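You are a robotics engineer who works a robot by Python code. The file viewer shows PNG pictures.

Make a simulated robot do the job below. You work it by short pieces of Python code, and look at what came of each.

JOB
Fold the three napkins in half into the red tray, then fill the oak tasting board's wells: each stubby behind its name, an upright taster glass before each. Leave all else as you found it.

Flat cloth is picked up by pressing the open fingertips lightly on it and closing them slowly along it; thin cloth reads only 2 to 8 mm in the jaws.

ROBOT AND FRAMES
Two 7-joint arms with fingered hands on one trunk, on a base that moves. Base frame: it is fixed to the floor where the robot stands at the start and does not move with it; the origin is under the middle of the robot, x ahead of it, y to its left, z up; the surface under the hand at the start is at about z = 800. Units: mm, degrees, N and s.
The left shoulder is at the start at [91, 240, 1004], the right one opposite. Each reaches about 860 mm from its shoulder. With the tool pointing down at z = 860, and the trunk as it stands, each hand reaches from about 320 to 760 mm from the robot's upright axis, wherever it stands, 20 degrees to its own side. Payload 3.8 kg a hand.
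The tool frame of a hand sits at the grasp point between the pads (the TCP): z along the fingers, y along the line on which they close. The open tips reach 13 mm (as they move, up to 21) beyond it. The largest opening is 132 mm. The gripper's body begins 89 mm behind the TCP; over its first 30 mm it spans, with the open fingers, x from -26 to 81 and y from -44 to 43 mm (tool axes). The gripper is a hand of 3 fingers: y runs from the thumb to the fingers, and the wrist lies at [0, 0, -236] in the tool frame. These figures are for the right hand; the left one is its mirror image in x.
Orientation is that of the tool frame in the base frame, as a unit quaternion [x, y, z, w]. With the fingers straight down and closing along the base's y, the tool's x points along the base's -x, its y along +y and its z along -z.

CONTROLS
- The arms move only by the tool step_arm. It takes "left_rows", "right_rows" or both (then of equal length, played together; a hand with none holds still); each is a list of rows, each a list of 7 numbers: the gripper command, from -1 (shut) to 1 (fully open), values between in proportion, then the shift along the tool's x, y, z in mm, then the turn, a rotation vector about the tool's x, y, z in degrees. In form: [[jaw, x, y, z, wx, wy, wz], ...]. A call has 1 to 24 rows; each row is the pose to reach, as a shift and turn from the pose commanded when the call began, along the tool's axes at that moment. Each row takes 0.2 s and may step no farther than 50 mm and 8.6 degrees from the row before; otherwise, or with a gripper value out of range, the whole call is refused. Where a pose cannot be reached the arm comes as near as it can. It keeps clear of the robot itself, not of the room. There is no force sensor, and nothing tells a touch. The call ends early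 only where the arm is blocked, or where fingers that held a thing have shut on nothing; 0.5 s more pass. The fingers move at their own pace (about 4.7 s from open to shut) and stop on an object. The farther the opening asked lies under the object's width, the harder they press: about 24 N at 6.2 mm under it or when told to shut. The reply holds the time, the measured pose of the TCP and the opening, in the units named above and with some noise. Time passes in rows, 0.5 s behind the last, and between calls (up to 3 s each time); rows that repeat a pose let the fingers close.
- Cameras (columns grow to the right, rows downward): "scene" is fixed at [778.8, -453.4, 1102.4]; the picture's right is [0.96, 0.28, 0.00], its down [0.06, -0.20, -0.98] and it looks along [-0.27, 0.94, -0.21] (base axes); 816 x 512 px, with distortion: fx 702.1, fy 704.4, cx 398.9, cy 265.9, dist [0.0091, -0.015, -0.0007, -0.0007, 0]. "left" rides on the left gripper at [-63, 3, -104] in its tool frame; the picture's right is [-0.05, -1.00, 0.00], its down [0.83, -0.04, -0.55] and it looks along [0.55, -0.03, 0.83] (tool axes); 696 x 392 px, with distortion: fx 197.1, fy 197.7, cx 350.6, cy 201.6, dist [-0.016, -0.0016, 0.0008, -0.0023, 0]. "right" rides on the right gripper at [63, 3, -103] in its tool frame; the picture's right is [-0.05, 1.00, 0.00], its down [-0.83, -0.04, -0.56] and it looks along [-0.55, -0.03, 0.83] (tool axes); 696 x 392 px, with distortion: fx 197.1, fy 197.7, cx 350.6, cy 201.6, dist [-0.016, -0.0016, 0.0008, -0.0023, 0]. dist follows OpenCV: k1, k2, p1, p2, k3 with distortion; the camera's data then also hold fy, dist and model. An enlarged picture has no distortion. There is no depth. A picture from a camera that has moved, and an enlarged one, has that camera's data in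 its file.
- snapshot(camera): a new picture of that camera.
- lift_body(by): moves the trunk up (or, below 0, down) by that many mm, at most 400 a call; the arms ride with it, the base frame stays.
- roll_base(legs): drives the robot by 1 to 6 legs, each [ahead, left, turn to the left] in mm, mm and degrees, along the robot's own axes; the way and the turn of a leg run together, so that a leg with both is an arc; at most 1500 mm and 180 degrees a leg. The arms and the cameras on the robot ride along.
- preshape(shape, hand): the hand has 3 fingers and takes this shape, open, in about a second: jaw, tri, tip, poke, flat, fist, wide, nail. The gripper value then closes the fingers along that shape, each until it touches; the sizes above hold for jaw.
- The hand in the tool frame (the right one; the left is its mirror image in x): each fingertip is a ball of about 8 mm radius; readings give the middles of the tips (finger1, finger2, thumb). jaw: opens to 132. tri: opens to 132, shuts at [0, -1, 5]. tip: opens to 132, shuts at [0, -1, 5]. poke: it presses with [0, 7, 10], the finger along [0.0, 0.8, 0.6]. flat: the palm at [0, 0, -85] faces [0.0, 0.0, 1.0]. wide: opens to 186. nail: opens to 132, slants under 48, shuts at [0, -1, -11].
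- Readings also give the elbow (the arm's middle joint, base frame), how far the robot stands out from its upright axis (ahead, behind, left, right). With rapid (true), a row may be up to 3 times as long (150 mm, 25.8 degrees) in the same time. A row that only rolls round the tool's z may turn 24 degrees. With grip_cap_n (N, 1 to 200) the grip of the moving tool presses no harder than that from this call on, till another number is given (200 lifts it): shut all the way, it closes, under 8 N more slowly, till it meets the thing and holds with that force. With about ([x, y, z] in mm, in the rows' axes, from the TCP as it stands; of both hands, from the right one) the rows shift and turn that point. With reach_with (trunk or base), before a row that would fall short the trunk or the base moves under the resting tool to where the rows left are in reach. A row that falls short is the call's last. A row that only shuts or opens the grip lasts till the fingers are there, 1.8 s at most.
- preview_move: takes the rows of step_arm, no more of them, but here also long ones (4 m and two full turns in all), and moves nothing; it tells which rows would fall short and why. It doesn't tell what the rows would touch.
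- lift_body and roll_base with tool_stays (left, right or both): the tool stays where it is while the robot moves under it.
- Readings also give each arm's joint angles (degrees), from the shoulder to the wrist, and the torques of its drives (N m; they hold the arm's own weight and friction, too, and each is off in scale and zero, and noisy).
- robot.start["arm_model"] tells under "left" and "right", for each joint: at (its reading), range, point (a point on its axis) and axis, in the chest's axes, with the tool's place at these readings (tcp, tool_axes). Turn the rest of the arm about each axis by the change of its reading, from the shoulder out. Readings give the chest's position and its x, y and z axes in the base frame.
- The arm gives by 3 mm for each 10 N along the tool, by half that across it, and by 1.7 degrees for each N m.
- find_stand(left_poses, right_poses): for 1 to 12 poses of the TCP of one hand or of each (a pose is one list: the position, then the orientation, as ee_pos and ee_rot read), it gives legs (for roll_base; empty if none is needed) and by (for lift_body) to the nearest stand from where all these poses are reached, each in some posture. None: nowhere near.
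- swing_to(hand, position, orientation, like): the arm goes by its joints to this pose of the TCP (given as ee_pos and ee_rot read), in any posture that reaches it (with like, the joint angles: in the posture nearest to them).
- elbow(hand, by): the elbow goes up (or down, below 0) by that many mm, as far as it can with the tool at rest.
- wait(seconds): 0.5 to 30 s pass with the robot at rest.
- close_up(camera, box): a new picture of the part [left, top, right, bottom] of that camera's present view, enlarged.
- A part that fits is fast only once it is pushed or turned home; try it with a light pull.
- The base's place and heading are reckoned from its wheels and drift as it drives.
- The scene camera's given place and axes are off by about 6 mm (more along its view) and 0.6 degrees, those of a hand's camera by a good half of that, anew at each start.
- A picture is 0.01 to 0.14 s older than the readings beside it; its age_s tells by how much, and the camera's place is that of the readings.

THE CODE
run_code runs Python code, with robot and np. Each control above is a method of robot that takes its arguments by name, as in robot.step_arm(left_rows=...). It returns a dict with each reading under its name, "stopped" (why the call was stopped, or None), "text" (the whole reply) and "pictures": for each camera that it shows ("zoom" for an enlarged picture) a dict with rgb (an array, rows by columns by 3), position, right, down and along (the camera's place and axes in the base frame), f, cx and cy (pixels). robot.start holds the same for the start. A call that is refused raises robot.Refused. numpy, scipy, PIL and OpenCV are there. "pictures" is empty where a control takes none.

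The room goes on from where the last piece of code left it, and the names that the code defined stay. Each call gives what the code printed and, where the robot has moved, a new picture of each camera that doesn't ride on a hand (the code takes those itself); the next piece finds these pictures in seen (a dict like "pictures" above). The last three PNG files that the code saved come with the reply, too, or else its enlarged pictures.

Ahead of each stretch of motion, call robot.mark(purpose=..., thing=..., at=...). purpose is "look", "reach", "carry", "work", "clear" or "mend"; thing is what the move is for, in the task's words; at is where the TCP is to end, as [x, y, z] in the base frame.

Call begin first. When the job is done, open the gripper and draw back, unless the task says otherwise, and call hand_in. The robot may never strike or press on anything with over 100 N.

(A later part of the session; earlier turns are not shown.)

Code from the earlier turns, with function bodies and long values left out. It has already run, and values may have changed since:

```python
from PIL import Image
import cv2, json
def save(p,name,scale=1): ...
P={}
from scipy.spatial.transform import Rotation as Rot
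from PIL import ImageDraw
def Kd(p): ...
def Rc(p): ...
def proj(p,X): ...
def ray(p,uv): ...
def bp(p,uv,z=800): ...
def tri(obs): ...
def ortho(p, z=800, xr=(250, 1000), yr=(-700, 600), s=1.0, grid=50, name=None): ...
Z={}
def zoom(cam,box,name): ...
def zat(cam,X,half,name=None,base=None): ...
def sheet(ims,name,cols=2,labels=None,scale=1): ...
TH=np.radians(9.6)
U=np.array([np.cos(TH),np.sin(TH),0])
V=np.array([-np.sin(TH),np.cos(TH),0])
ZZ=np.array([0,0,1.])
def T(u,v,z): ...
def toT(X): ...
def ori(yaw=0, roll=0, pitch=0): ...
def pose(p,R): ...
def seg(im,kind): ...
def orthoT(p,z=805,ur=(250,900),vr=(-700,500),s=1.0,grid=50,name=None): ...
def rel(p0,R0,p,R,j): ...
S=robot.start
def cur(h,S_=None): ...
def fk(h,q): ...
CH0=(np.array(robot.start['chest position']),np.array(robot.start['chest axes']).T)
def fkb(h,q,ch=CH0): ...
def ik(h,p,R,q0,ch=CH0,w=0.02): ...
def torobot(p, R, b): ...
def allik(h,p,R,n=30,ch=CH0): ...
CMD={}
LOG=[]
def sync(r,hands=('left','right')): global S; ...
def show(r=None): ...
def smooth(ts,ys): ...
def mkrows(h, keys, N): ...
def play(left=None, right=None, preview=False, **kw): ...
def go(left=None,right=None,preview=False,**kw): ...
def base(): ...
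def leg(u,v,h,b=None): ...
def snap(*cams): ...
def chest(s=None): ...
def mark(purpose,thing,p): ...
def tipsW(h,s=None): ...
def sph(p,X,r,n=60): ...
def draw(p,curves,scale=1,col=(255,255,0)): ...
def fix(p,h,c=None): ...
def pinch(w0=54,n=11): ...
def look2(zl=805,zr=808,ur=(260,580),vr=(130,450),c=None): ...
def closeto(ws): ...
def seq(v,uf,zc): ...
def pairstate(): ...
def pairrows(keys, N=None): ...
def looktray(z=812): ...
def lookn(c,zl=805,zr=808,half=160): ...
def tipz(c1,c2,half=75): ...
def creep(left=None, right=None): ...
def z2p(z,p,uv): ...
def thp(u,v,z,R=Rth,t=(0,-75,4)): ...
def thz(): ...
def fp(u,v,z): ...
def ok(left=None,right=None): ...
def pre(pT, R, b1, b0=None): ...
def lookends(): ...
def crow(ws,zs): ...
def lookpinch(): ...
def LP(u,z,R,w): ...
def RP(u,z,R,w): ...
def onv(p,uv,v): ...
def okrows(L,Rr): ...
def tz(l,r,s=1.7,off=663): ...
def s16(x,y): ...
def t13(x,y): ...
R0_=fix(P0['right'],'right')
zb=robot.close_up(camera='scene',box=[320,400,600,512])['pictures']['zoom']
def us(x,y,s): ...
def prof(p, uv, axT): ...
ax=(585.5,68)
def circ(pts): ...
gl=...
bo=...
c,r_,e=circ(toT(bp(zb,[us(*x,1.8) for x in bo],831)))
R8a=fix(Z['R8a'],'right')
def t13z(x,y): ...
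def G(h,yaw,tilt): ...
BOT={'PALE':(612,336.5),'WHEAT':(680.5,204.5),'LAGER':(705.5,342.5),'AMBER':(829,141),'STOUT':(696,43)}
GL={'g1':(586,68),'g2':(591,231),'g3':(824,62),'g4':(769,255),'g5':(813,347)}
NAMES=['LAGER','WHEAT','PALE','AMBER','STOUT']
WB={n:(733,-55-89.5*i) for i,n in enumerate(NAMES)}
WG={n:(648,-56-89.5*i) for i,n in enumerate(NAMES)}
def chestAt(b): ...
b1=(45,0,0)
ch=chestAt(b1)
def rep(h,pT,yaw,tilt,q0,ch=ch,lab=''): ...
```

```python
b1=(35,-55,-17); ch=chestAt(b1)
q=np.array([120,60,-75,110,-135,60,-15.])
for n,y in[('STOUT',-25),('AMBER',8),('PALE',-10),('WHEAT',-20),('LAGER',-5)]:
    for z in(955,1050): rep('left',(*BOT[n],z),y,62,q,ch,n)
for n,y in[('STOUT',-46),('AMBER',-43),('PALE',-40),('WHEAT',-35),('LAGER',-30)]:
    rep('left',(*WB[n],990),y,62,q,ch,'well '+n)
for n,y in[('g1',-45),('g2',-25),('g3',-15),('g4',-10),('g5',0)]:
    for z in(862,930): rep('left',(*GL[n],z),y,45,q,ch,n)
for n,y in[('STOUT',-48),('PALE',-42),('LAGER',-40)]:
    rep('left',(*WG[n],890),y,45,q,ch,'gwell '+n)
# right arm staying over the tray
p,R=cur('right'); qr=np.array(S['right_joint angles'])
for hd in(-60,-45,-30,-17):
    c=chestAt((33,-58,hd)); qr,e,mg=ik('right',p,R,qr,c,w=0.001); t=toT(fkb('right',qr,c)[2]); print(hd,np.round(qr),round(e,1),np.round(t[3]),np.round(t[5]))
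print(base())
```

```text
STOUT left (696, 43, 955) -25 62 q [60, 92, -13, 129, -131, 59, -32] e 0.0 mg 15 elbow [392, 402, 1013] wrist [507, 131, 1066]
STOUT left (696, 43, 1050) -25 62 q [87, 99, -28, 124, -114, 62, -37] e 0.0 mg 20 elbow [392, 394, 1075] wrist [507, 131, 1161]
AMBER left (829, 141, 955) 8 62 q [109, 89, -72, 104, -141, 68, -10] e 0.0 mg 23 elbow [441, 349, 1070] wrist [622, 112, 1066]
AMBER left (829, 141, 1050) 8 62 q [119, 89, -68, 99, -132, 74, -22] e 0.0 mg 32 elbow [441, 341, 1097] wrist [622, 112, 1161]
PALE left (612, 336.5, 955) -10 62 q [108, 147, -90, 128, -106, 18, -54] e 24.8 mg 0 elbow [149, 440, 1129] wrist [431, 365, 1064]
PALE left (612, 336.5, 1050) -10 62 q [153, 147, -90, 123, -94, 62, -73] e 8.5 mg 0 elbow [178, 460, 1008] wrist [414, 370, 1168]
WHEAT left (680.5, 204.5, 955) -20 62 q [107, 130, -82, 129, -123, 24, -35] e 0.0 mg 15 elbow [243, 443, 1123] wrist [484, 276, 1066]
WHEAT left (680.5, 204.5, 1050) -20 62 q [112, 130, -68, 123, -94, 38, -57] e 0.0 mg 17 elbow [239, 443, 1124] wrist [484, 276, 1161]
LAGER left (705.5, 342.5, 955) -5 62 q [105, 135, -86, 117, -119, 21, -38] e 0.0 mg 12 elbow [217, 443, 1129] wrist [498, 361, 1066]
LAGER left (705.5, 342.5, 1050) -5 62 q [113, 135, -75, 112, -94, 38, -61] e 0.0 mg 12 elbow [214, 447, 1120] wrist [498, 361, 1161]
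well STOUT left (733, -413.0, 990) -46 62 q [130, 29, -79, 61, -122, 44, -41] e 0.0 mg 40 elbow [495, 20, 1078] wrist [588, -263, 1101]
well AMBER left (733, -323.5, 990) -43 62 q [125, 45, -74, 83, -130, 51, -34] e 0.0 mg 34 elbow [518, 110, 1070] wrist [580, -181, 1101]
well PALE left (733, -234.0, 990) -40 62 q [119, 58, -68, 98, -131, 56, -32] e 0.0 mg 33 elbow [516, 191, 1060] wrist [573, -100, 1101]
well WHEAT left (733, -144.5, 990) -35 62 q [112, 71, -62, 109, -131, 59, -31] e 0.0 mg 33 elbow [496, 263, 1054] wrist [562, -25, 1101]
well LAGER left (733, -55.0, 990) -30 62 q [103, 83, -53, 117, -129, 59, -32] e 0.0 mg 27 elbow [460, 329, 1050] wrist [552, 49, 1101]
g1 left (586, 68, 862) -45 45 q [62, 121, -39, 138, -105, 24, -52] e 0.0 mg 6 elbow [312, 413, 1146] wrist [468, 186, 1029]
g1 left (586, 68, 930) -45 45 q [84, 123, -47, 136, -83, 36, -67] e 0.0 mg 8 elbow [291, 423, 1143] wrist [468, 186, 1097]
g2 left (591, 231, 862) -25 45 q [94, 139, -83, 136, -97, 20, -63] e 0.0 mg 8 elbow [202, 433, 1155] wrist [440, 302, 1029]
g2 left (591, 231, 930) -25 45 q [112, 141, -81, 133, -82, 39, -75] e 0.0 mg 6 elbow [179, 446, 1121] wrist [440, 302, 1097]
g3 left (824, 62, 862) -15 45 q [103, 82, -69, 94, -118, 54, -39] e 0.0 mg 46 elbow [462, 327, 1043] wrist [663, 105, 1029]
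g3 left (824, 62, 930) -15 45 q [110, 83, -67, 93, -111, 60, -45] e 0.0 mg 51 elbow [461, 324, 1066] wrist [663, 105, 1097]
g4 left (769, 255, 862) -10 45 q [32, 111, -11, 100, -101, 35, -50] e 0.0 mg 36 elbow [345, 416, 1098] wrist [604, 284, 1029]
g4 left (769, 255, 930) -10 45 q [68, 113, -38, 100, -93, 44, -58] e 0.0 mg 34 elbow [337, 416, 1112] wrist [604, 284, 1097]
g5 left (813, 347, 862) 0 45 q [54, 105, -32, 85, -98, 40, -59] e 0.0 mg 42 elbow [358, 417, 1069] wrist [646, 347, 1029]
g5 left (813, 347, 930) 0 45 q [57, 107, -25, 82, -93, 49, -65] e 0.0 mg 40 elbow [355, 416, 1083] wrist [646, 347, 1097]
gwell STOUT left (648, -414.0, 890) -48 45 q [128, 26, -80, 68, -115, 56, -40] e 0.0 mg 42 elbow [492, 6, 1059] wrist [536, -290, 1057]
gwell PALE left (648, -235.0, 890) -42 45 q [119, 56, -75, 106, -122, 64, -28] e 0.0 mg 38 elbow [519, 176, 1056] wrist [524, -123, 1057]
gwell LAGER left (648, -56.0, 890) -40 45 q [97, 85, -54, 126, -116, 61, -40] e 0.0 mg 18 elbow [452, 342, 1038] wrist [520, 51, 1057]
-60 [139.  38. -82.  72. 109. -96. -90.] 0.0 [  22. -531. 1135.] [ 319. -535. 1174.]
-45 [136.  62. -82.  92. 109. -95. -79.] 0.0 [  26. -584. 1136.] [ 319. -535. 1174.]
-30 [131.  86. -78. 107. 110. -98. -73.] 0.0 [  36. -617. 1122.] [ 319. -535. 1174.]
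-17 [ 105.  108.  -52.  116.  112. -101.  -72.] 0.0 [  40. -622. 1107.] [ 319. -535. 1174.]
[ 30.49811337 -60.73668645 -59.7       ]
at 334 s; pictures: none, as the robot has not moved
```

```python
def best(h,pT,yaw,tilt,ch):
    b=None
    for q0 in([120,60,-75,110,-135,60,-15.],[60,100,-16,130,-130,60,-20.]):
        q,e,mg=ik(h,T(*pT),G(h,yaw,tilt),np.array(q0),ch,w=0.01)
        if e<1.5 and q[5]>0 and (b is None or mg>b[1]): b=(q,mg,toT(fkb(h,q,ch)[2])[3])
    return b
def line(n,pT,yaws,tilt,ch):
    s=''
    for y in yaws:
        b=best('left',pT,y,tilt,ch)
        s+=f' | {y}: '+('--' if b is None else f'mg{b[1]:.0f} q4 {b[0][3]:.0f} q6 {b[0][5]:.0f} ez{b[2][2]:.0f}')
    print(n,tilt,s)
for b1 in[(40,-55,-12),(45,-55,-6)]:
    ch=chestAt(b1); print(b1)
    for t in(55,62):
        line('PALE',(*BOT['PALE'],957),(-10,0,10,20,35),t,ch)
        line('WHEAT',(*BOT['WHEAT'],957),(-20,-10,0,10),t,ch)
    line('LAGER',(*BOT['LAGER'],957),(-10,0,10,20),62,ch)
    line('STOUT',(*BOT['STOUT'],957),(-30,-20,-10),65,ch)
    for t in(62,68): line('wSTOUT',(*WB['STOUT'],1000),(-52,-46,-40),t,ch)
    for t in(35,45):
        line('g1',(*GL['g1'],865),(-40,-25,-10),t,ch)
        line('g2',(*GL['g2'],865),(-25,-10,10),t,ch)
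    for t in(45,52): line('gSTOUT',(*WG['STOUT'],900),(-52,-45),t,ch)
    line('g5',(*GL['g5'],865),(0,15),45,ch)
```

```text
(40, -55, -12)
PALE 55  | -10: mg5 q4 127 q6 29 ez1127 | 0: mg7 q4 133 q6 38 ez1123 | 10: mg8 q4 136 q6 50 ez1128 | 20: mg7 q4 137 q6 62 ez1141 | 35: mg9 q4 135 q6 77 ez1166
WHEAT 55  | -20: mg21 q4 123 q6 29 ez1147 | -10: mg17 q4 127 q6 43 ez1134 | 0: mg16 q4 128 q6 58 ez1125 | 10: mg14 q4 130 q6 79 ez1077
PALE 62  | -10: mg3 q4 130 q6 18 ez1130 | 0: mg5 q4 136 q6 33 ez1114 | 10: mg4 q4 140 q6 48 ez1122 | 20: mg3 q4 141 q6 60 ez1150 | 35: mg5 q4 139 q6 79 ez1173
WHEAT 62  | -20: mg21 q4 123 q6 46 ez1017 | -10: mg17 q4 127 q6 54 ez1042 | 0: mg12 q4 132 q6 55 ez1132 | 10: mg11 q4 133 q6 80 ez1065
LAGER 62  | -10: mg19 q4 114 q6 16 ez1135 | 0: mg21 q4 119 q6 30 ez1126 | 10: mg22 q4 122 q6 42 ez1142 | 20: mg22 q4 122 q6 57 ez1138
STOUT 65  | -30: mg18 q4 126 q6 56 ez976 | -20: mg14 q4 130 q6 66 ez1004 | -10: mg13 q4 131 q6 77 ez1036
wSTOUT 62  | -52: mg42 q4 51 q6 44 ez1048 | -46: mg40 q4 52 q6 44 ez1069 | -40: mg35 q4 51 q6 45 ez1089
wSTOUT 68  | -52: mg41 q4 57 q6 34 ez1064 | -46: mg35 q4 58 q6 37 ez1075 | -40: mg32 q4 57 q6 42 ez1087
g1 35  | -40: mg12 q4 132 q6 64 ez1034 | -25: mg8 q4 136 q6 73 ez1042 | -10: mg6 q4 138 q6 80 ez1066
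g2 35  | -25: mg14 q4 130 q6 39 ez1140 | -10: mg9 q4 135 q6 46 ez1145 | 10: mg8 q4 136 q6 61 ez1149
g1 45  | -40: mg8 q4 136 q6 55 ez1015 | -25: mg2 q4 142 q6 71 ez1001 | -10: mg0 q4 144 q6 92 ez977
g2 45  | -25: mg9 q4 135 q6 20 ez1162 | -10: mg3 q4 141 q6 39 ez1141 | 10: mg1 q4 143 q6 60 ez1158
gSTOUT 45  | -52: mg41 q4 61 q6 56 ez1045 | -45: mg39 q4 60 q6 56 ez1065
gSTOUT 52  | -52: mg43 q4 69 q6 48 ez1049 | -45: mg40 q4 69 q6 52 ez1062
g5 45  | 0: mg49 q4 84 q6 44 ez1054 | 15: mg47 q4 87 q6 54 ez1058
(45, -55, -6)
PALE 55  | -10: mg14 q4 127 q6 29 ez1133 | 0: mg13 q4 131 q6 38 ez1135 | 10: mg10 q4 134 q6 51 ez1138 | 20: mg10 q4 134 q6 62 ez1150 | 35: mg15 q4 129 q6 82 ez1147
WHEAT 55  | -20: mg25 q4 119 q6 48 ez1056 | -10: mg20 q4 124 q6 59 ez1054 | 0: mg18 q4 126 q6 69 ez1065 | 10: mg17 q4 127 q6 79 ez1081
PALE 62  | -10: mg18 q4 126 q6 52 ez970 | 0: mg9 q4 135 q6 35 ez1121 | 10: mg6 q4 138 q6 49 ez1133 | 20: mg5 q4 139 q6 62 ez1153 | 35: mg8 q4 136 q6 94 ez1083
WHEAT 62  | -20: mg22 q4 122 q6 44 ez1030 | -10: mg17 q4 127 q6 57 ez1027 | 0: mg14 q4 130 q6 69 ez1041 | 10: mg13 q4 131 q6 80 ez1069
LAGER 62  | -10: mg37 q4 107 q6 39 ez1030 | 0: mg28 q4 116 q6 32 ez1128 | 10: mg26 q4 118 q6 47 ez1118 | 20: mg25 q4 119 q6 68 ez1072
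STOUT 65  | -30: mg21 q4 123 q6 56 ez977 | -20: mg18 q4 126 q6 65 ez1010 | -10: mg17 q4 127 q6 75 ez1046
wSTOUT 62  | -52: mg32 q4 36 q6 36 ez1072 | -46: mg31 q4 38 q6 38 ez1079 | -40: mg29 q4 37 q6 41 ez1085
wSTOUT 68  | -52: mg36 q4 45 q6 30 ez1065 | -46: mg35 q4 47 q6 33 ez1075 | -40: mg33 q4 46 q6 37 ez1083
g1 35  | -40: mg15 q4 129 q6 63 ez1041 | -25: mg11 q4 133 q6 71 ez1051 | -10: mg10 q4 134 q6 79 ez1073
g2 35  | -25: mg17 q4 127 q6 41 ez1132 | -10: mg14 q4 130 q6 50 ez1129 | 10: mg11 q4 133 q6 79 ez1065
g1 45  | -40: mg10 q4 134 q6 60 ez989 | -25: mg5 q4 139 q6 72 ez1001 | -10: mg3 q4 141 q6 81 ez1050
g2 45  | -25: mg12 q4 132 q6 25 ez1146 | -10: mg7 q4 137 q6 40 ez1142 | 10: mg4 q4 140 q6 79 ez1046
gSTOUT 45  | -52: mg31 q4 50 q6 51 ez1056 | -45: mg30 q4 50 q6 53 ez1062
gSTOUT 52  | -52: mg36 q4 60 q6 45 ez1051 | -45: mg34 q4 60 q6 48 ez1060
g5 45  | 0: mg57 q4 81 q6 46 ez1045 | 15: mg46 q4 84 q6 55 ez1051
at 334 s; pictures: none, as the robot has not moved
```

```python
Ln=fix(P['left'],'left'); Rn=fix(P['right'],'right')
def warpv(p,v,us_,zs):
    UU,ZZ_=np.meshgrid(us_,zs); X=UU.reshape(-1,1)*U+v*V+ZZ_.reshape(-1,1)*ZZ
    uv=proj(p,X).astype(np.float32).reshape(len(zs),len(us_),2)
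    return cv2.remap(p['rgb'].astype(np.float32),uv[...,0],uv[...,1],cv2.INTER_LINEAR)
us_=np.arange(280,600,2.); zs=np.arange(1000,800,-2.)
for v in range(-660,-860,-15):
    a=warpv(Ln,v,us_,zs).mean(2); b=warpv(Rn,v,us_,zs).mean(2)
    m=cv2.erode(((a>20)&(b>20)).astype(np.uint8),np.ones((15,15)))>0
    f=lambda x:cv2.GaussianBlur(x,(0,0),1.5)-cv2.GaussianBlur(x,(0,0),8)
    A=np.clip(f(a),-4,4)[m];B=np.clip(f(b),-4,4)[m]; print(v,m.sum(),round(np.corrcoef(A,B)[0,1],2))
us_=np.arange(-100,900,2.); zs=np.arange(1100,600,-2.)
sheet([np.clip(warpv(p,-700,us_,zs)*1.6,0,255) for p in(Ln,Rn,R0_)],'a.png',1,scale=2)
```

```text
-660 13321 0.15
-675 13194 0.14
-690 12978 -0.01
-705 12669 0.01
-720 12277 0.07
-735 11763 -0.0
-750 11175 0.03
-765 10501 0.04
-780 9742 -0.03
-795 9037 -0.06
-810 8320 0.03
-825 7608 0.12
-840 6901 0.16
-855 6196 0.22
at 334 s; pictures: a.png
```

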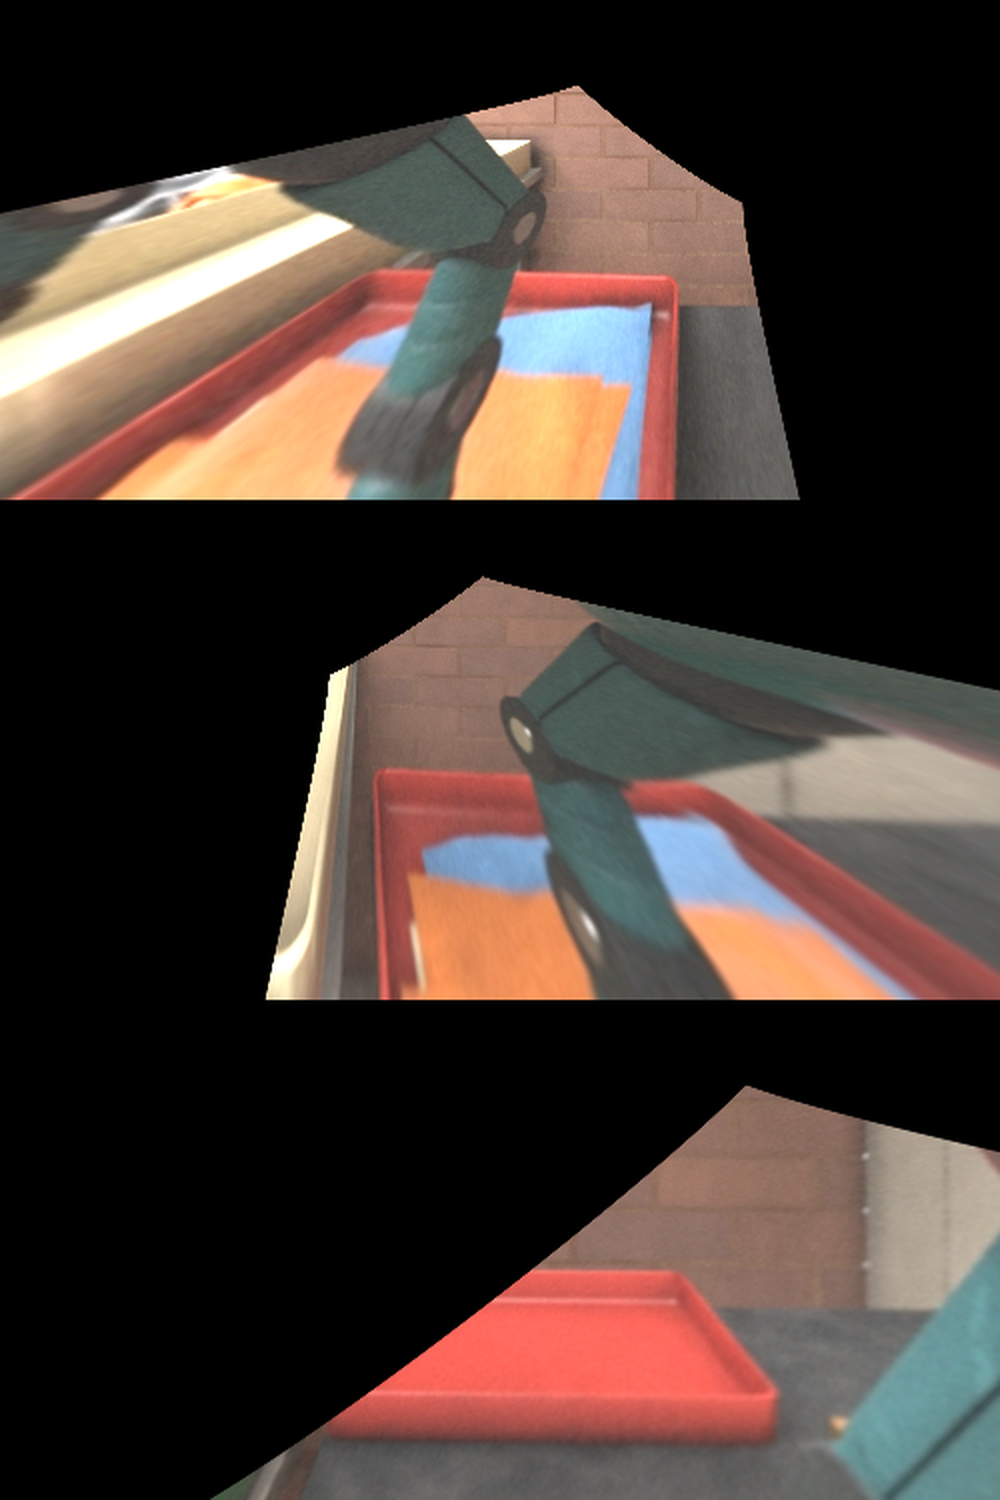

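```python
b1=(42,-55,-7)
hov=(655,55,1012)
pp,Rp=pre(hov,G('left',-16,62),b1); print(np.round(toT(pp)), np.degrees((CMD['left'][1].inv()*Rp).magnitude()))
K=[(18,pp,Rp,56)]
if ok(left=K):
    mark('reach','STOUT stubby',T(*hov))
    go(left=K); show()
    print(S['left_elbow'],toT(S['left_elbow']))
```

```text
[ 489. -482. 1012.] 92.68083104668078
t 338.3 stopped None base [40.2, -54.8, -50.1] chest [73.5, -92.4, 1015.6]
  left T [ 489.1 -481.3 1012.5] dcmd [-0.4  0.4  0.5] drot [-0.1  0.2 -0.1] w 55.5 q [129, 88, -78, 132, -129, 66, -12]
     tips [[-11.7, 36.3, 5.2], [11.4, 36.1, 5.8], [0.9, -35.9, 4.4]] tq [10.26, 2.44, 4.54, -2.9, -0.76, -0.1, 0.0]
  right T [ 318.7 -536.9  937.1] dcmd [-0.  -0.1  0.4] drot [-0.3 -0.2  0.2] w 48.5 q [137, 38, -79, 72, 106, -97, -89]
     tips [[12.6, 31.5, 5.8], [-11.9, 33.1, 5.1], [-0.4, -34.0, 3.9]] tq [17.69, 4.63, 5.26, -0.75, -0.02, -0.04, 0.02]
[590.0, 53.0, 1119.2] [ 590.57640545  -46.1357706  1119.2       ]
at 338 s; pictures: scene
```

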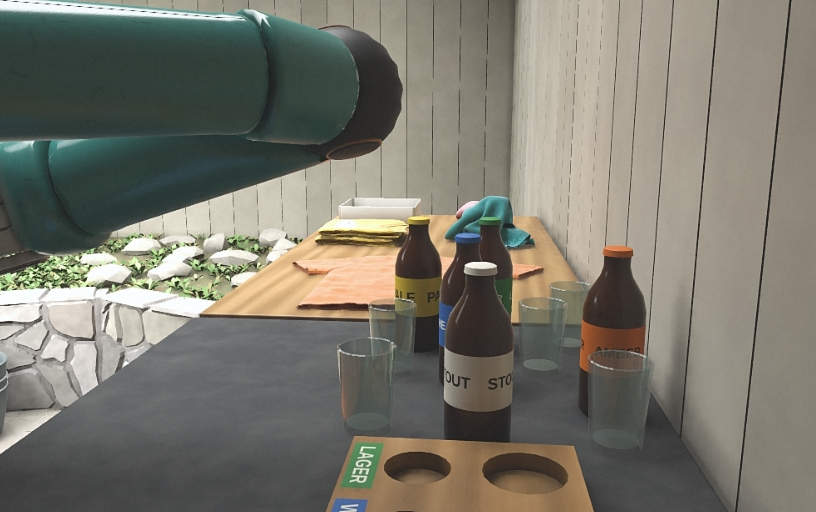

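```python
snap('left'); PA=dict(P)
lg=leg(*b1); print(lg)
r=robot.roll_base(legs=[lg],tool_stays='right'); LOG.append(r); sync(r); show(); print(base(), r['text'][-300:])
print(toT(S['left_elbow']),toT(S['right_elbow']))
snap('left','right'); PB=dict(P)
sheet([PA['left']['rgb'],P['left']['rgb']],'a.png',1,scale=2)
```

```text
[6.687343905149504, 11.516903866208821, 52.7]
t 346.0 stopped None base [46.5, -43.4, 2.5] chest [102.2, -42.2, 1015.9]
  left T [ 656.9   52.9 1012.1] dcmd [0. 0. 0.] drot [0. 0. 0.] w 55.5 q [129, 88, -78, 132, -129, 66, -12]
     tips [[-11.7, 36.3, 5.2], [11.4, 36.1, 5.8], [0.9, -35.9, 4.4]] tq [10.11, 1.52, 4.45, -3.09, -0.92, -0.07, -0.07]
  right T [ 316.  -538.6  937. ] dcmd [0. 0. 0.] drot [0. 0. 0.] w 48.5 q [131, 128, -80, 123, 112, -103, -76]
     tips [[12.6, 31.5, 5.8], [-11.9, 33.1, 5.1], [-0.4, -34.0, 3.9]] tq [2.18, -0.83, 5.09, -1.12, 0.05, -0.07, 0.0]
[ 38.61105212 -50.54697473  -7.1       ] 0.0]
right_elbow: [133.9, -588.1, 1096.0]
trunk travel left (down, up): [-315.0, 166.0]
robot x, y, heading: [46.5, -43.4, 2.5]
stands out: [630.0, 290.0, 560.0, 620.0]
chest position: [102.2, -42.2, 1015.9]
chest axes: [[0.8512, 0.0368, -0.5236], [-0.0432, 0.9991, -0.0001], [0.5231, 0.0227, 0.852]]
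[ 373.73542897  399.36530787 1119.1       ] [  33.94816942 -602.19460459 1096.        ]
at 346 s; pictures: scene, a.png
```

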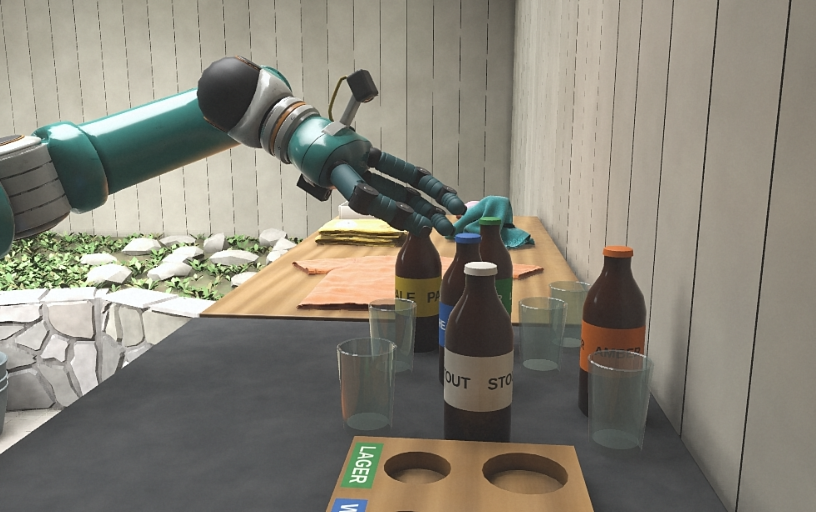

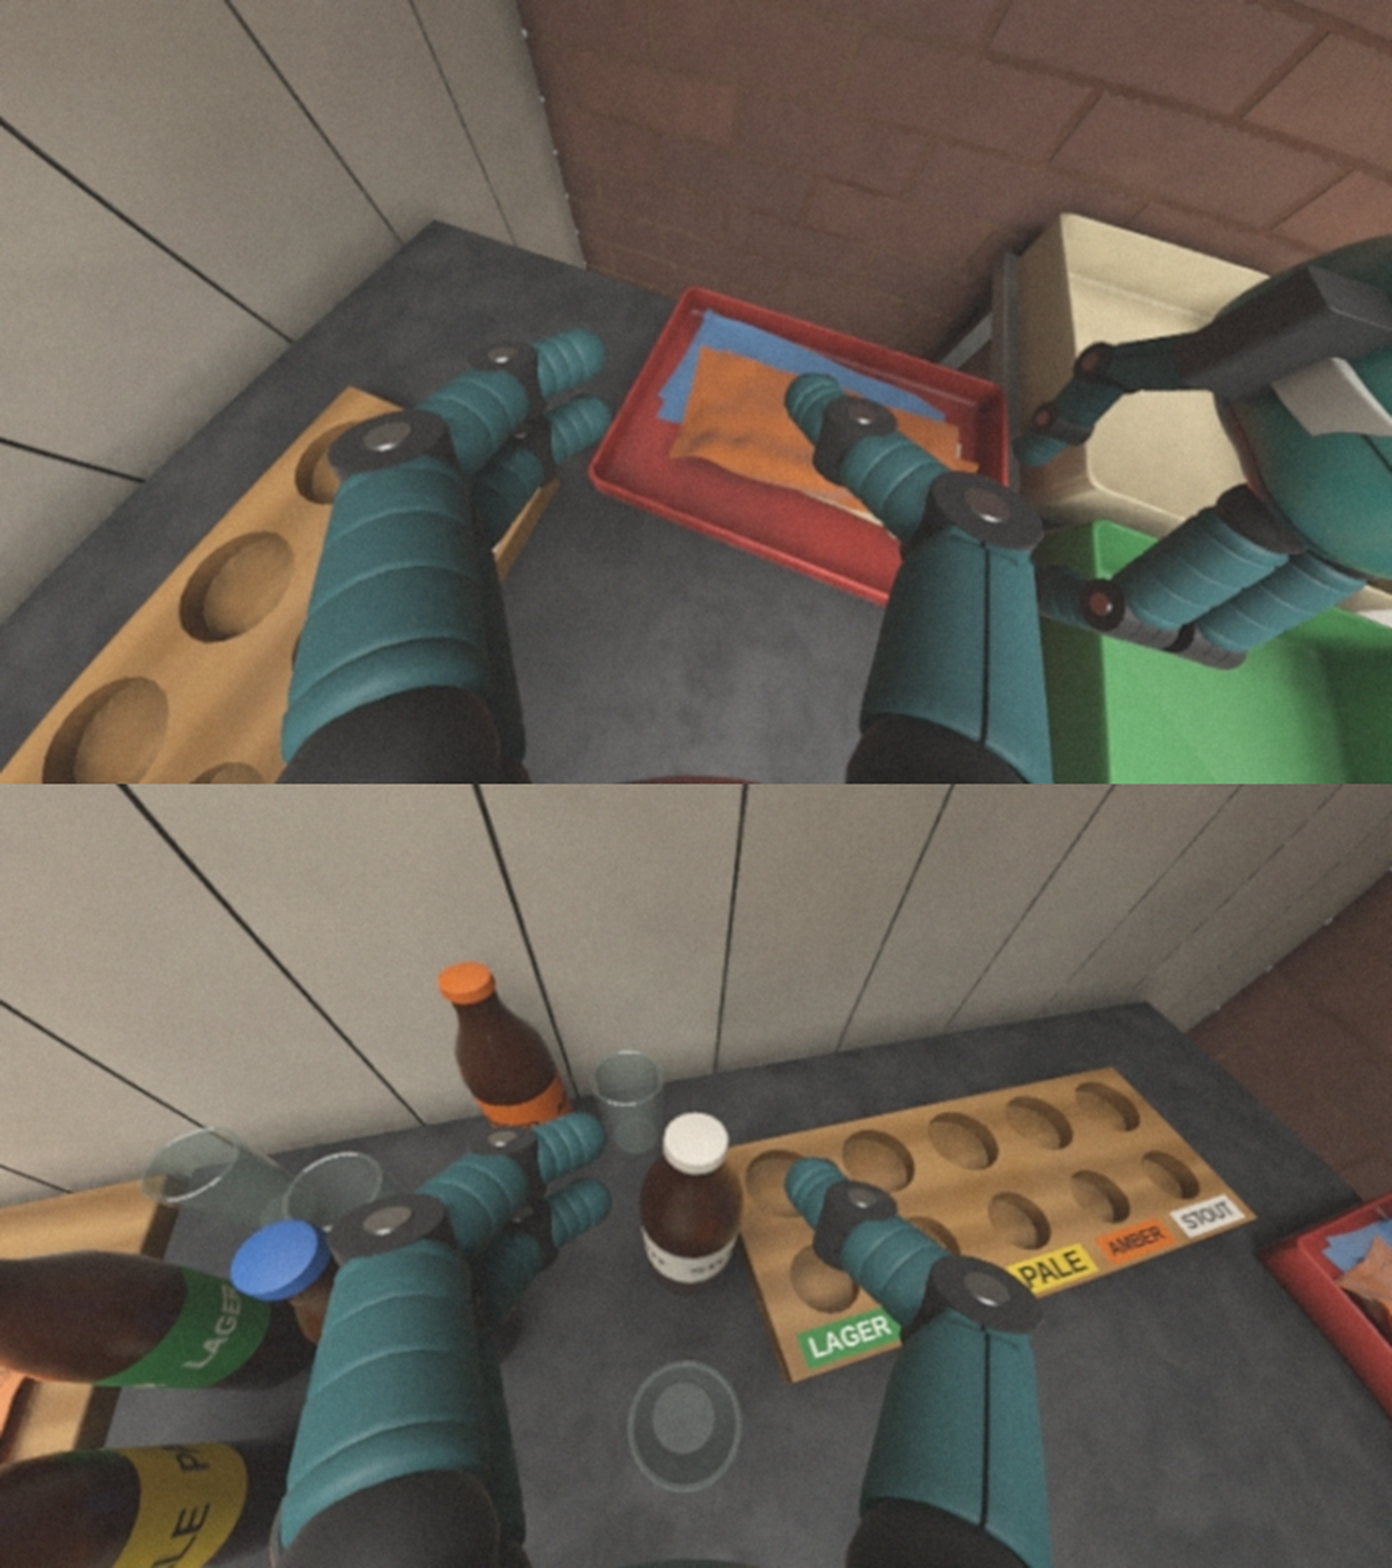

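```python
def zl(box,name):
    q=robot.close_up(camera='left',box=list(box))['pictures']['zoom']; q=fix(q,'left'); Z[name]=q; return q
a=zl([350,130,640,300],'Bb'); b=zl([265,155,445,256],'Bs'); c=zl([250,265,440,372],'Bg1'); d=zl([195,80,395,192],'Ba'); e=zl([40,150,240,262],'Bw')
f=zl([470,130,650,240],'Bb2')
sheet([x['rgb'] for x in(a,b,c,d,e,f)],'a.png',2,scale=1.3)
q=robot.close_up(camera='scene',box=[180,40,520,280])['pictures']['zoom']; Z['shand']=q; save(q,'b.png',1.6)
```

```text
at 346 s; pictures: a.png, b.png
```

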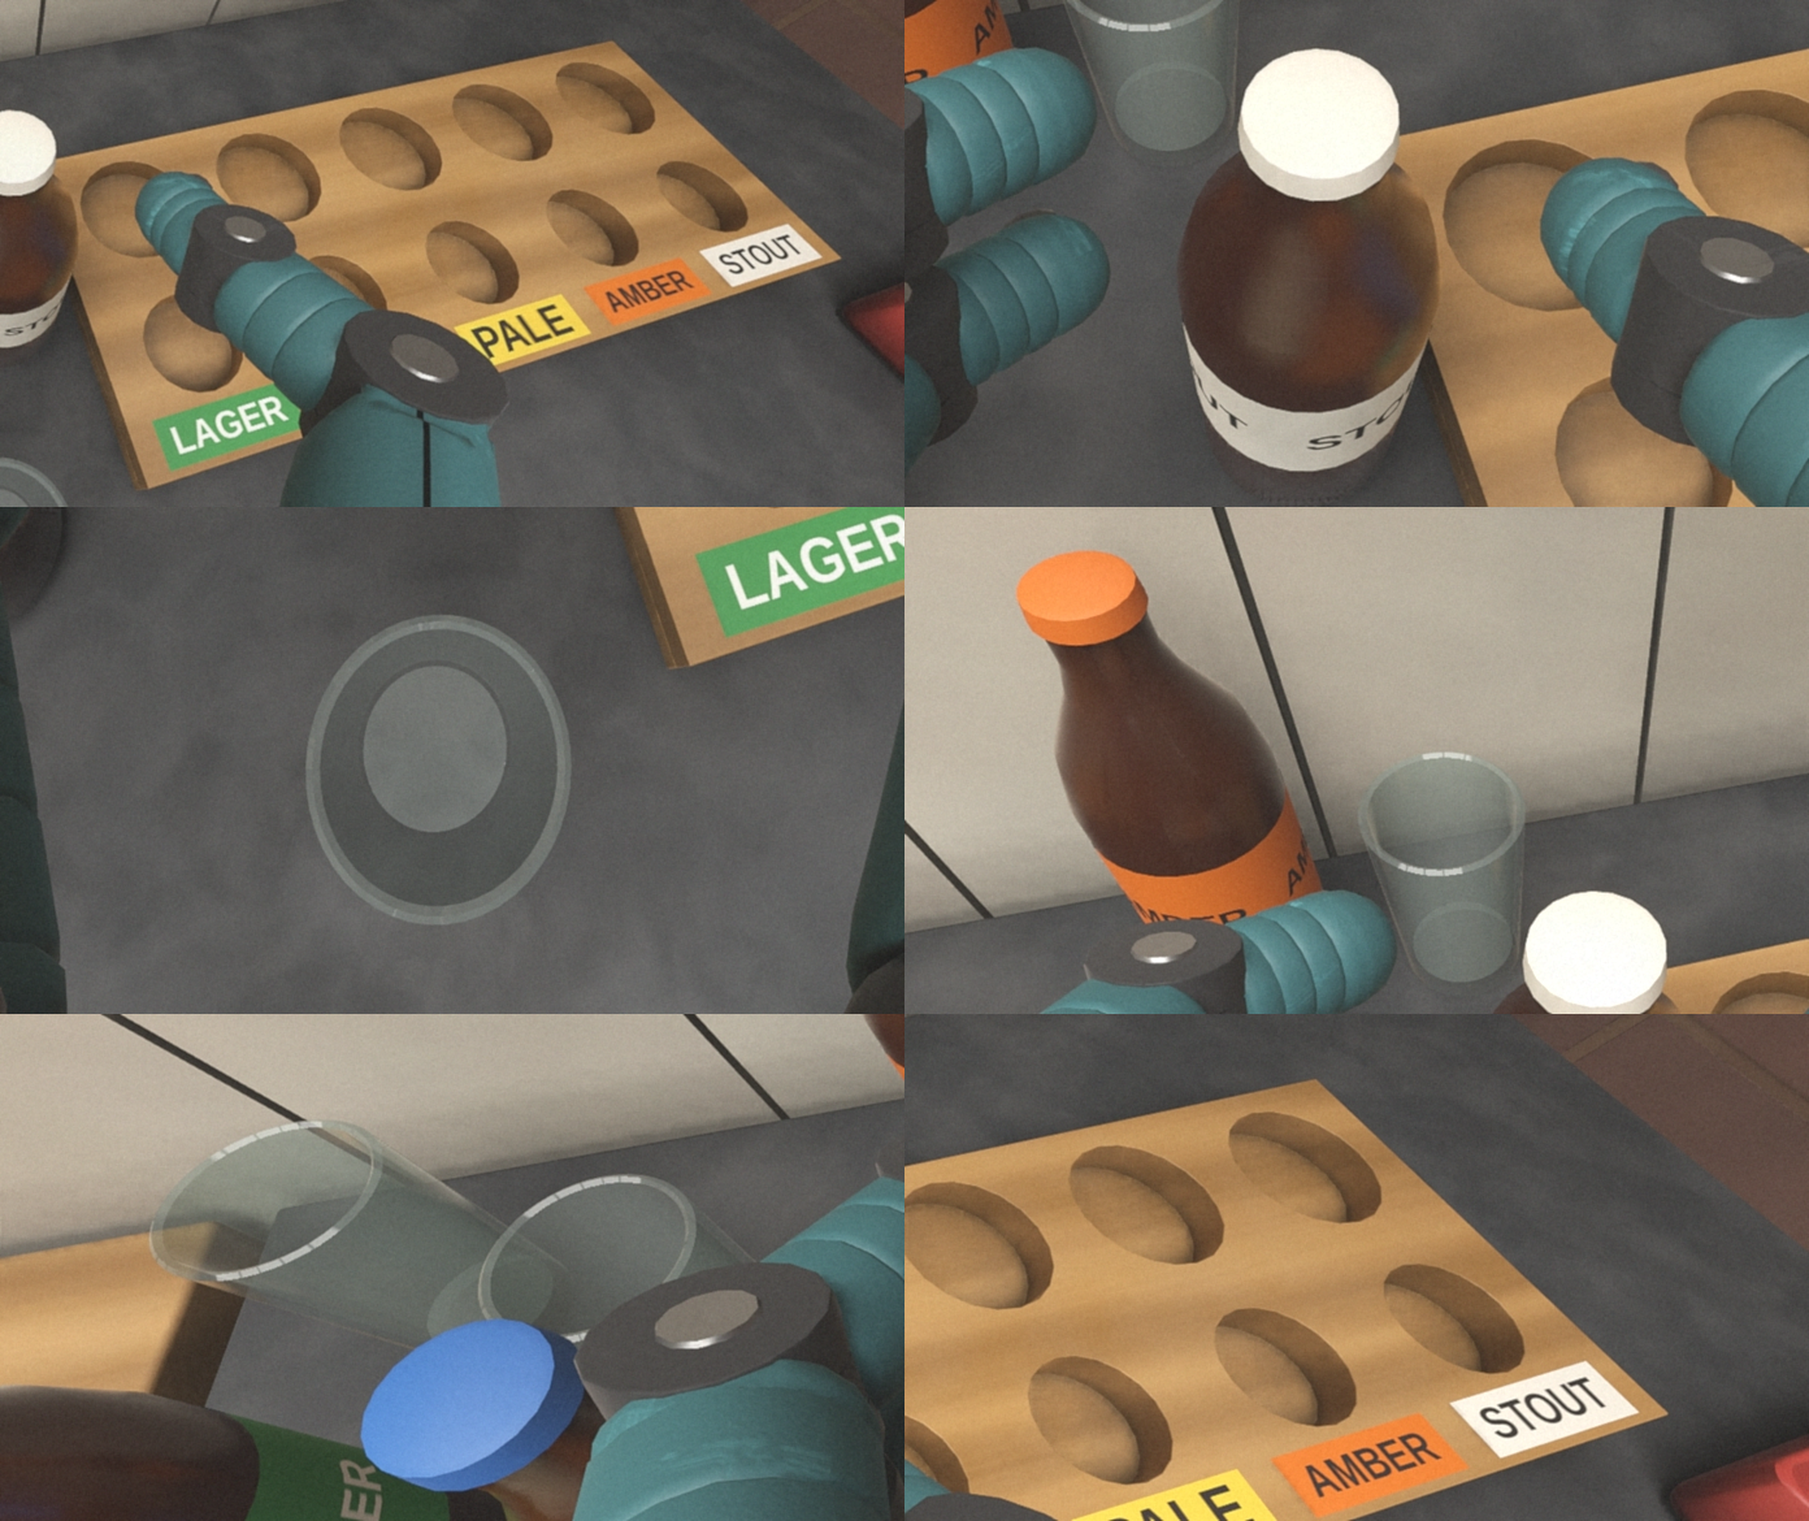

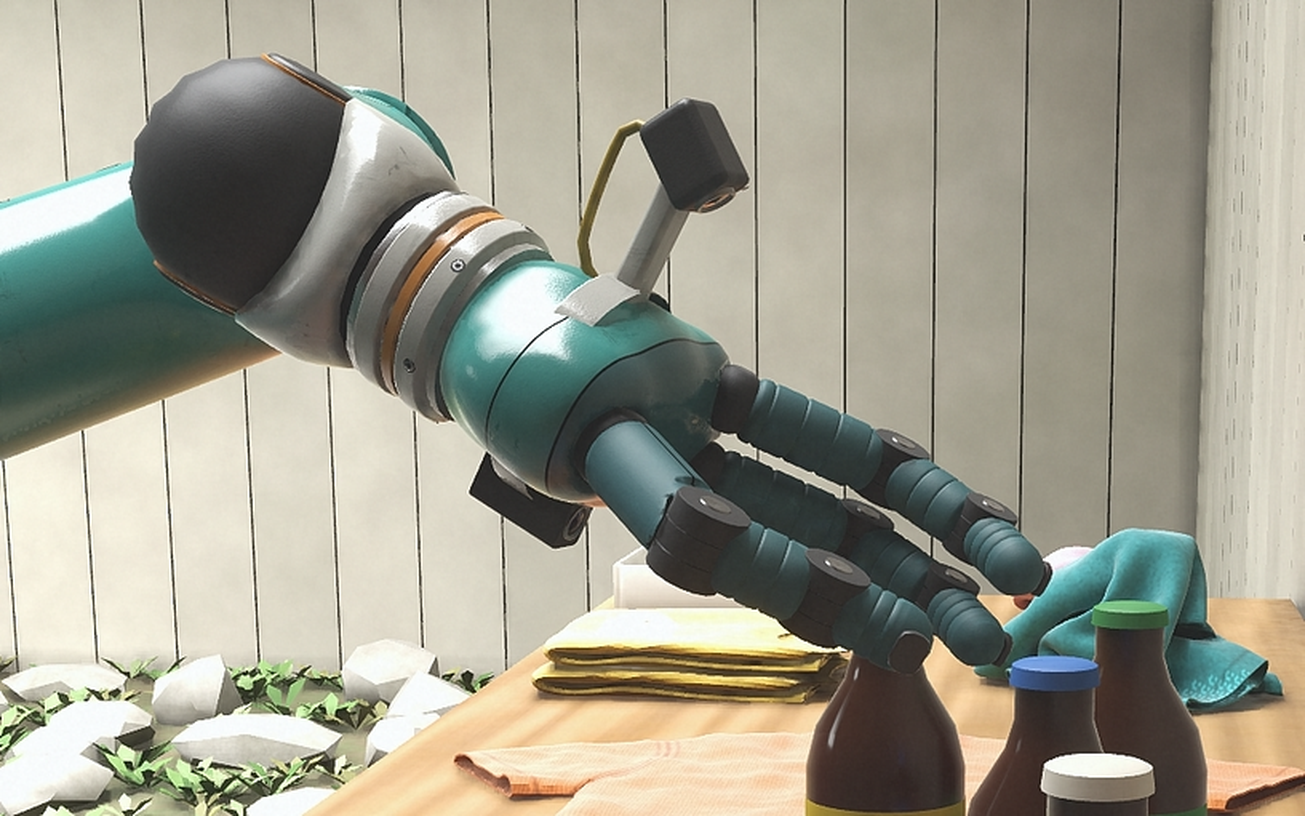

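```python
from scipy.ndimage import map_coordinates, gaussian_filter
from scipy.optimize import least_squares
def TT(a): a=np.atleast_2d(a); return a[:,:1]*U+a[:,1:2]*V+a[:,2:3]*ZZ
def ring(c,r,n=48,Rm=np.eye(3)):
    a=np.linspace(0,2*np.pi,n,endpoint=False)
    pts=np.c_[np.cos(a),np.sin(a),0*a]; tg=np.c_[-np.sin(a),np.cos(a),0*a]
    return np.array(c)+r*pts@Rm.T, tg@Rm.T
def seg(a,b,n):
    a=np.array(a,float);b=np.array(b,float); t=np.linspace(.04,.96,n)[:,None]
    return a+(b-a)*t, np.tile((b-a)/np.linalg.norm(b-a),(n,1))
def cat(l): return np.vstack([x[0] for x in l]),np.vstack([x[1] for x in l])
# models work in table coordinates and give (points, tangents, visible)
def m_board(x,C):
    Rm=Rot.from_euler('z',x['a'],degrees=True).as_matrix(); L=[]
    for i in range(5):
        L+=[ring((0,-x['s']*i,0),x['rb'],40),ring((-x['d'],-x['s']*i,0),x['rg'],32)]
    f,b,l,r_=-x['f'],x['b'],x['l'],-4*x['s']-x['l']
    L+=[seg((f,l,0),(b,l,0),20),seg((b,l,0),(b,r_,0),50),seg((b,r_,0),(f,r_,0),20),seg((f,r_,0),(f,l,0),50)]
    p,t=cat(L); return p@Rm.T+[x['u'],x['v'],x['z']],t@Rm.T,np.ones(len(p),bool)
BP=np.array([(0,14.2),(-6.4,14.9),(-6.41,13.1),(-18.6,13.1),(-28,16.15),(-45.3,26.75),(-58,30.5),(-66,31.5),(-170,31.5)])  # depth under the top, radius
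def revvis(p,C,prof):
    t=np.linspace(2,260,90)[None,:,None]; d=(C-p); d=d/np.linalg.norm(d,axis=1,keepdims=True)
    q=p[:,None,:]+d[:,None,:]*t
    R_=np.interp(-q[...,2],-prof[:,0],prof[:,1],left=-1,right=-1)
    return ~(np.hypot(q[...,0],q[...,1])<R_-0.35).any(1)
def silh(prof,Cl,step=4):
    D=np.hypot(*Cl[:2]); fc=np.arctan2(Cl[1],Cl[0]); L=[]
    for (z0,r0),(z1,r1) in zip(prof[:-1],prof[1:]):
        if abs(z1-z0)<1: continue
        k=(r1-r0)/(z1-z0); c=np.clip((r0+k*(Cl[2]-z0))/D,-1,1)
        for sg in(1,-1):
            a=fc+sg*np.arccos(c); e=np.array([np.cos(a),np.sin(a)])
            L.append(seg((*(r0*e),z0),(*(r1*e),z1),max(2,int(abs(z1-z0)/step))))
    return L
def m_bottle(x,C):
    Rm=Rot.from_rotvec([np.radians(x['tv']),-np.radians(x['tu']),0]).as_matrix()  # tu,tv: bottom swings to +u,+v
    o=np.array([x['u'],x['v'],x['z']]); Cl=Rm.T@(C-o)
    pr=BP.copy(); pr[-1,0]=-x['h']; pr[6:,1]+=x['r']-31.5; pr[:2,1]+=x['rc']-14.2
    L=[ring((0,0,0),pr[0,1],40),ring((0,0,pr[1,0]),pr[1,1],40),ring((0,0,-x['l1']),x['r']+.3,48),ring((0,0,-x['l2']),x['r']+.3,48),ring((0,0,-x['h']),x['r'],48)]+silh(pr[[7,8]],Cl)
    p,t=cat(L); return p@Rm.T+o,t@Rm.T,revvis(p,Cl,pr)
def m_glass(x,C):
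    Rm=Rot.from_rotvec([np.radians(x['tv']),-np.radians(x['tu']),0]).as_matrix()
    o=np.array([x['u'],x['v'],x['z']])
    p,t=cat([ring((0,0,0),x['ro'],64),ring((0,0,-x['hi']),x['ri'],48)])
    return p@Rm.T+o,t@Rm.T,np.ones(len(p),bool)
def edges(pic,pts,tg,vis,rng_mm,thr=2.5,mask=None):
    if '_g' not in pic: pic['_g']=gaussian_filter(pic['rgb'].astype(float),(1,1,0))
    im=pic['_g']; H,W=im.shape[:2]; X=TT(pts); uv=proj(pic,X); d=proj(pic,TT(pts+tg*.5))-uv
    d/=np.linalg.norm(d,axis=1,keepdims=True)+1e-9; n=np.c_[-d[:,1],d[:,0]]
    pxmm=pic['f']/np.maximum((X-pic['position'])@pic['along'],1); R_=np.clip(rng_mm*pxmm,2.5,45)
    s=np.linspace(-1,1,61)[None,:]*R_[:,None]
    def samp(off):
        acc=0
        for k in(-1.5,0,1.5):
            q=uv[:,None,:]+n[:,None,:]*(s+off)[...,None]+k*d[:,None,:]
            acc=acc+np.stack([map_coordinates(im[...,c],[q[...,1],q[...,0]],order=1,mode='nearest') for c in range(3)],-1)
        return acc/3
    g=np.linalg.norm(samp(1)-samp(-1),axis=-1)/np.sqrt(3)
    j=np.argmax(g*np.exp(-.5*(s/R_[:,None]/.8)**2),1); i=np.arange(len(j))
    for _ in range(4):
        jl=np.clip(j-1,0,60); jr=np.clip(j+1,0,60); j=np.where(g[i,jl]>g[i,j],jl,np.where(g[i,jr]>g[i,j],jr,j))
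    A=samp(3)[i,j];B=samp(-3)[i,j]
    teal=lambda c:(c[:,1]>c[:,0]*1.25+4)&(c[:,2]>c[:,0]*1.25+4)&(np.abs(c[:,1]-c[:,2])<.22*c[:,1])
    okk=vis&(g[i,j]>thr)&(j>0)&(j<60)&(uv[:,0]>4)&(uv[:,0]<W-5)&(uv[:,1]>4)&(uv[:,1]<H-5)&~teal(A)&~teal(B)
    if mask is not None: okk&=mask(A,B,pts)
    return uv+n*s[i,j][:,None],n,okk,pxmm
wood=lambda c:(c[:,0]>c[:,2]*1.35)&(c[:,0]>85)&(c[:,1]>c[:,0]*.62)
mwood=lambda A,B,p:wood(A)|wood(B)
def efit(pics,model,x,free,rngs=(6,3,1.5,1),thr=2.5,mask=None,prior=None,quiet=False):
    x=dict(x); x0=dict(x); prior=prior or {}
    for rg in rngs:
        E=[edges(p,*model(x,toT(p['position'])),rg,thr,mask) for p in pics]
        def f(v):
            y=dict(x); y.update(zip(free,v)); out=[]
            for p,(e,n,k,pm) in zip(pics,E):
                uv=proj(p,TT(model(y,toT(p['position']))[0])); out.append((((uv-e)*n).sum(1)/pm)[k])
            return np.r_[np.concatenate(out),[(y[k]-x0[k])/sg*.3 for k,sg in prior.items()]]
        r_=least_squares(f,[x[k] for k in free],loss='cauchy',f_scale=max(.2,rg/5),diff_step=None,x_scale=1.0,max_nfev=25)
        x.update(zip(free,r_.x))
    if not quiet: print({k:round(float(x[k]),2) for k in free},'n',len(r_.fun),'med',round(float(np.median(np.abs(r_.fun))),2))
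    return x
def over(pic,items,scale=1.3):
    im=Image.fromarray(pic['rgb'].astype(np.uint8)).resize((int(pic['rgb'].shape[1]*scale),int(pic['rgb'].shape[0]*scale)),Image.LANCZOS); d=ImageDraw.Draw(im)
    for k,(m,x) in enumerate(items):
        p,t,vis=m(x,toT(pic['position'])); uv=(proj(pic,TT(p[vis]))+.5)*scale-.5
        for a,b in uv: d.ellipse([a-1,b-1,a+1,b+1],fill=[(255,0,255),(0,255,255),(0,255,0)][k%3])
    return im
cn=toT(bp(Z['Bb'],[t13z(*q) for q in[(147,489),(839,258),(612,41)]],829)); print(np.round(cn,1))
wc=toT(bp(Z['Bb'],[t13z(*q) for q in[(268,178),(390,149),(502,122),(605,98),(472,262),(702,196),(193,343)]],829)); print(np.round(wc,1))
```

```text
[[ 594.2   -4.   829. ]
 [ 602.6 -467.   829. ]
 [ 789.9 -465.6  829. ]]
[[ 739.4 -143.4  829. ]
 [ 740.9 -234.5  829. ]
 [ 742.6 -325.7  829. ]
 [ 743.7 -416.   829. ]
 [ 657.  -236.3  829. ]
 [ 659.9 -417.7  829. ]
 [ 653.6  -53.9  829. ]]
at 346 s; pictures: none, as the robot has not moved
```

```python
BD=dict(u=737.7,v=-52.5,z=829,a=1.0,s=91,d=84.5,rb=33.5,rg=27.3,f=143,b=46,l=50)
BD=efit([Z['Bb'],Z['Bb2'],Z['Bs'],Z['Bg1']],m_board,BD,['u','v','a','s','d','rb','rg','f','b','l'],(4,2,1.2,1),mask=mwood)
print('scene'); BDs=efit([zb],m_board,dict(BD,u=733,v=-55,z=824),['u','v','z','a'],(5,3,1.5,1),mask=mwood)
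BO=dict(u=700,v=45,z=974,tu=0,tv=0,h=172,r=31.5,rc=14.2,l1=78,l2=128)
cap=toT(bp(Z['Bs'],t13z(1319,113),974))[0]; print(cap)
xs=efit([Z['Bs']],m_bottle,dict(BO,u=cap[0],v=cap[1]),['u','v','z','l1','l2','r'],(4,2,1,.7))
xsc=efit([Z['sb1'],Z['sb2']],m_bottle,dict(BO,u=694,v=43,z=970.3),['u','z','l1','l2','r','rc'],(3,2,1,.7))
GO=dict(u=590,v=70,z=884,tu=0,tv=0,ro=29.2,ri=21.1,hi=78)
c=toT(bp(Z['Bg1'],t13z(438,766),884))[0]
xg=efit([Z['Bg1']],m_glass,dict(GO,u=c[0],v=c[1]),['u','v','ro','ri'],(2,1,.7),thr=1.5)
sheet([over(Z['Bb'],[(m_board,BD)]),over(Z['Bb2'],[(m_board,BD)]),over(Z['Bs'],[(m_bottle,xs),(m_board,BD)]),over(Z['Bg1'],[(m_glass,xg),(m_board,BD)]),over(Z['sb1'],[(m_bottle,xsc)],1.0),over(zb,[(m_board,BDs)],1.0)],'a.png',2)
```

```text
{'u': 739.71, 'v': -53.24, 'a': 0.82, 's': 90.89, 'd': 84.49, 'rb': 33.0, 'rg': 26.62, 'f': 143.99, 'b': 44.99, 'l': 50.12} n 804 med 0.17
scene
{'u': 731.94, 'v': -62.85, 'z': 827.56, 'a': 0.69} n 150 med 0.11
[701.84172792  39.60932646 974.        ]
{'u': 702.62, 'v': 39.38, 'z': 973.47, 'l1': 74.33, 'l2': 125.84, 'r': 31.3} n 166 med 0.18
{'u': 694.04, 'z': 970.27, 'l1': 75.11, 'l2': 126.05, 'r': 31.49, 'rc': 14.21} n 237 med 0.15
{'u': 593.46, 'v': 70.33, 'ro': 29.28, 'ri': 21.23} n 112 med 0.13
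at 346 s; pictures: a.png
```

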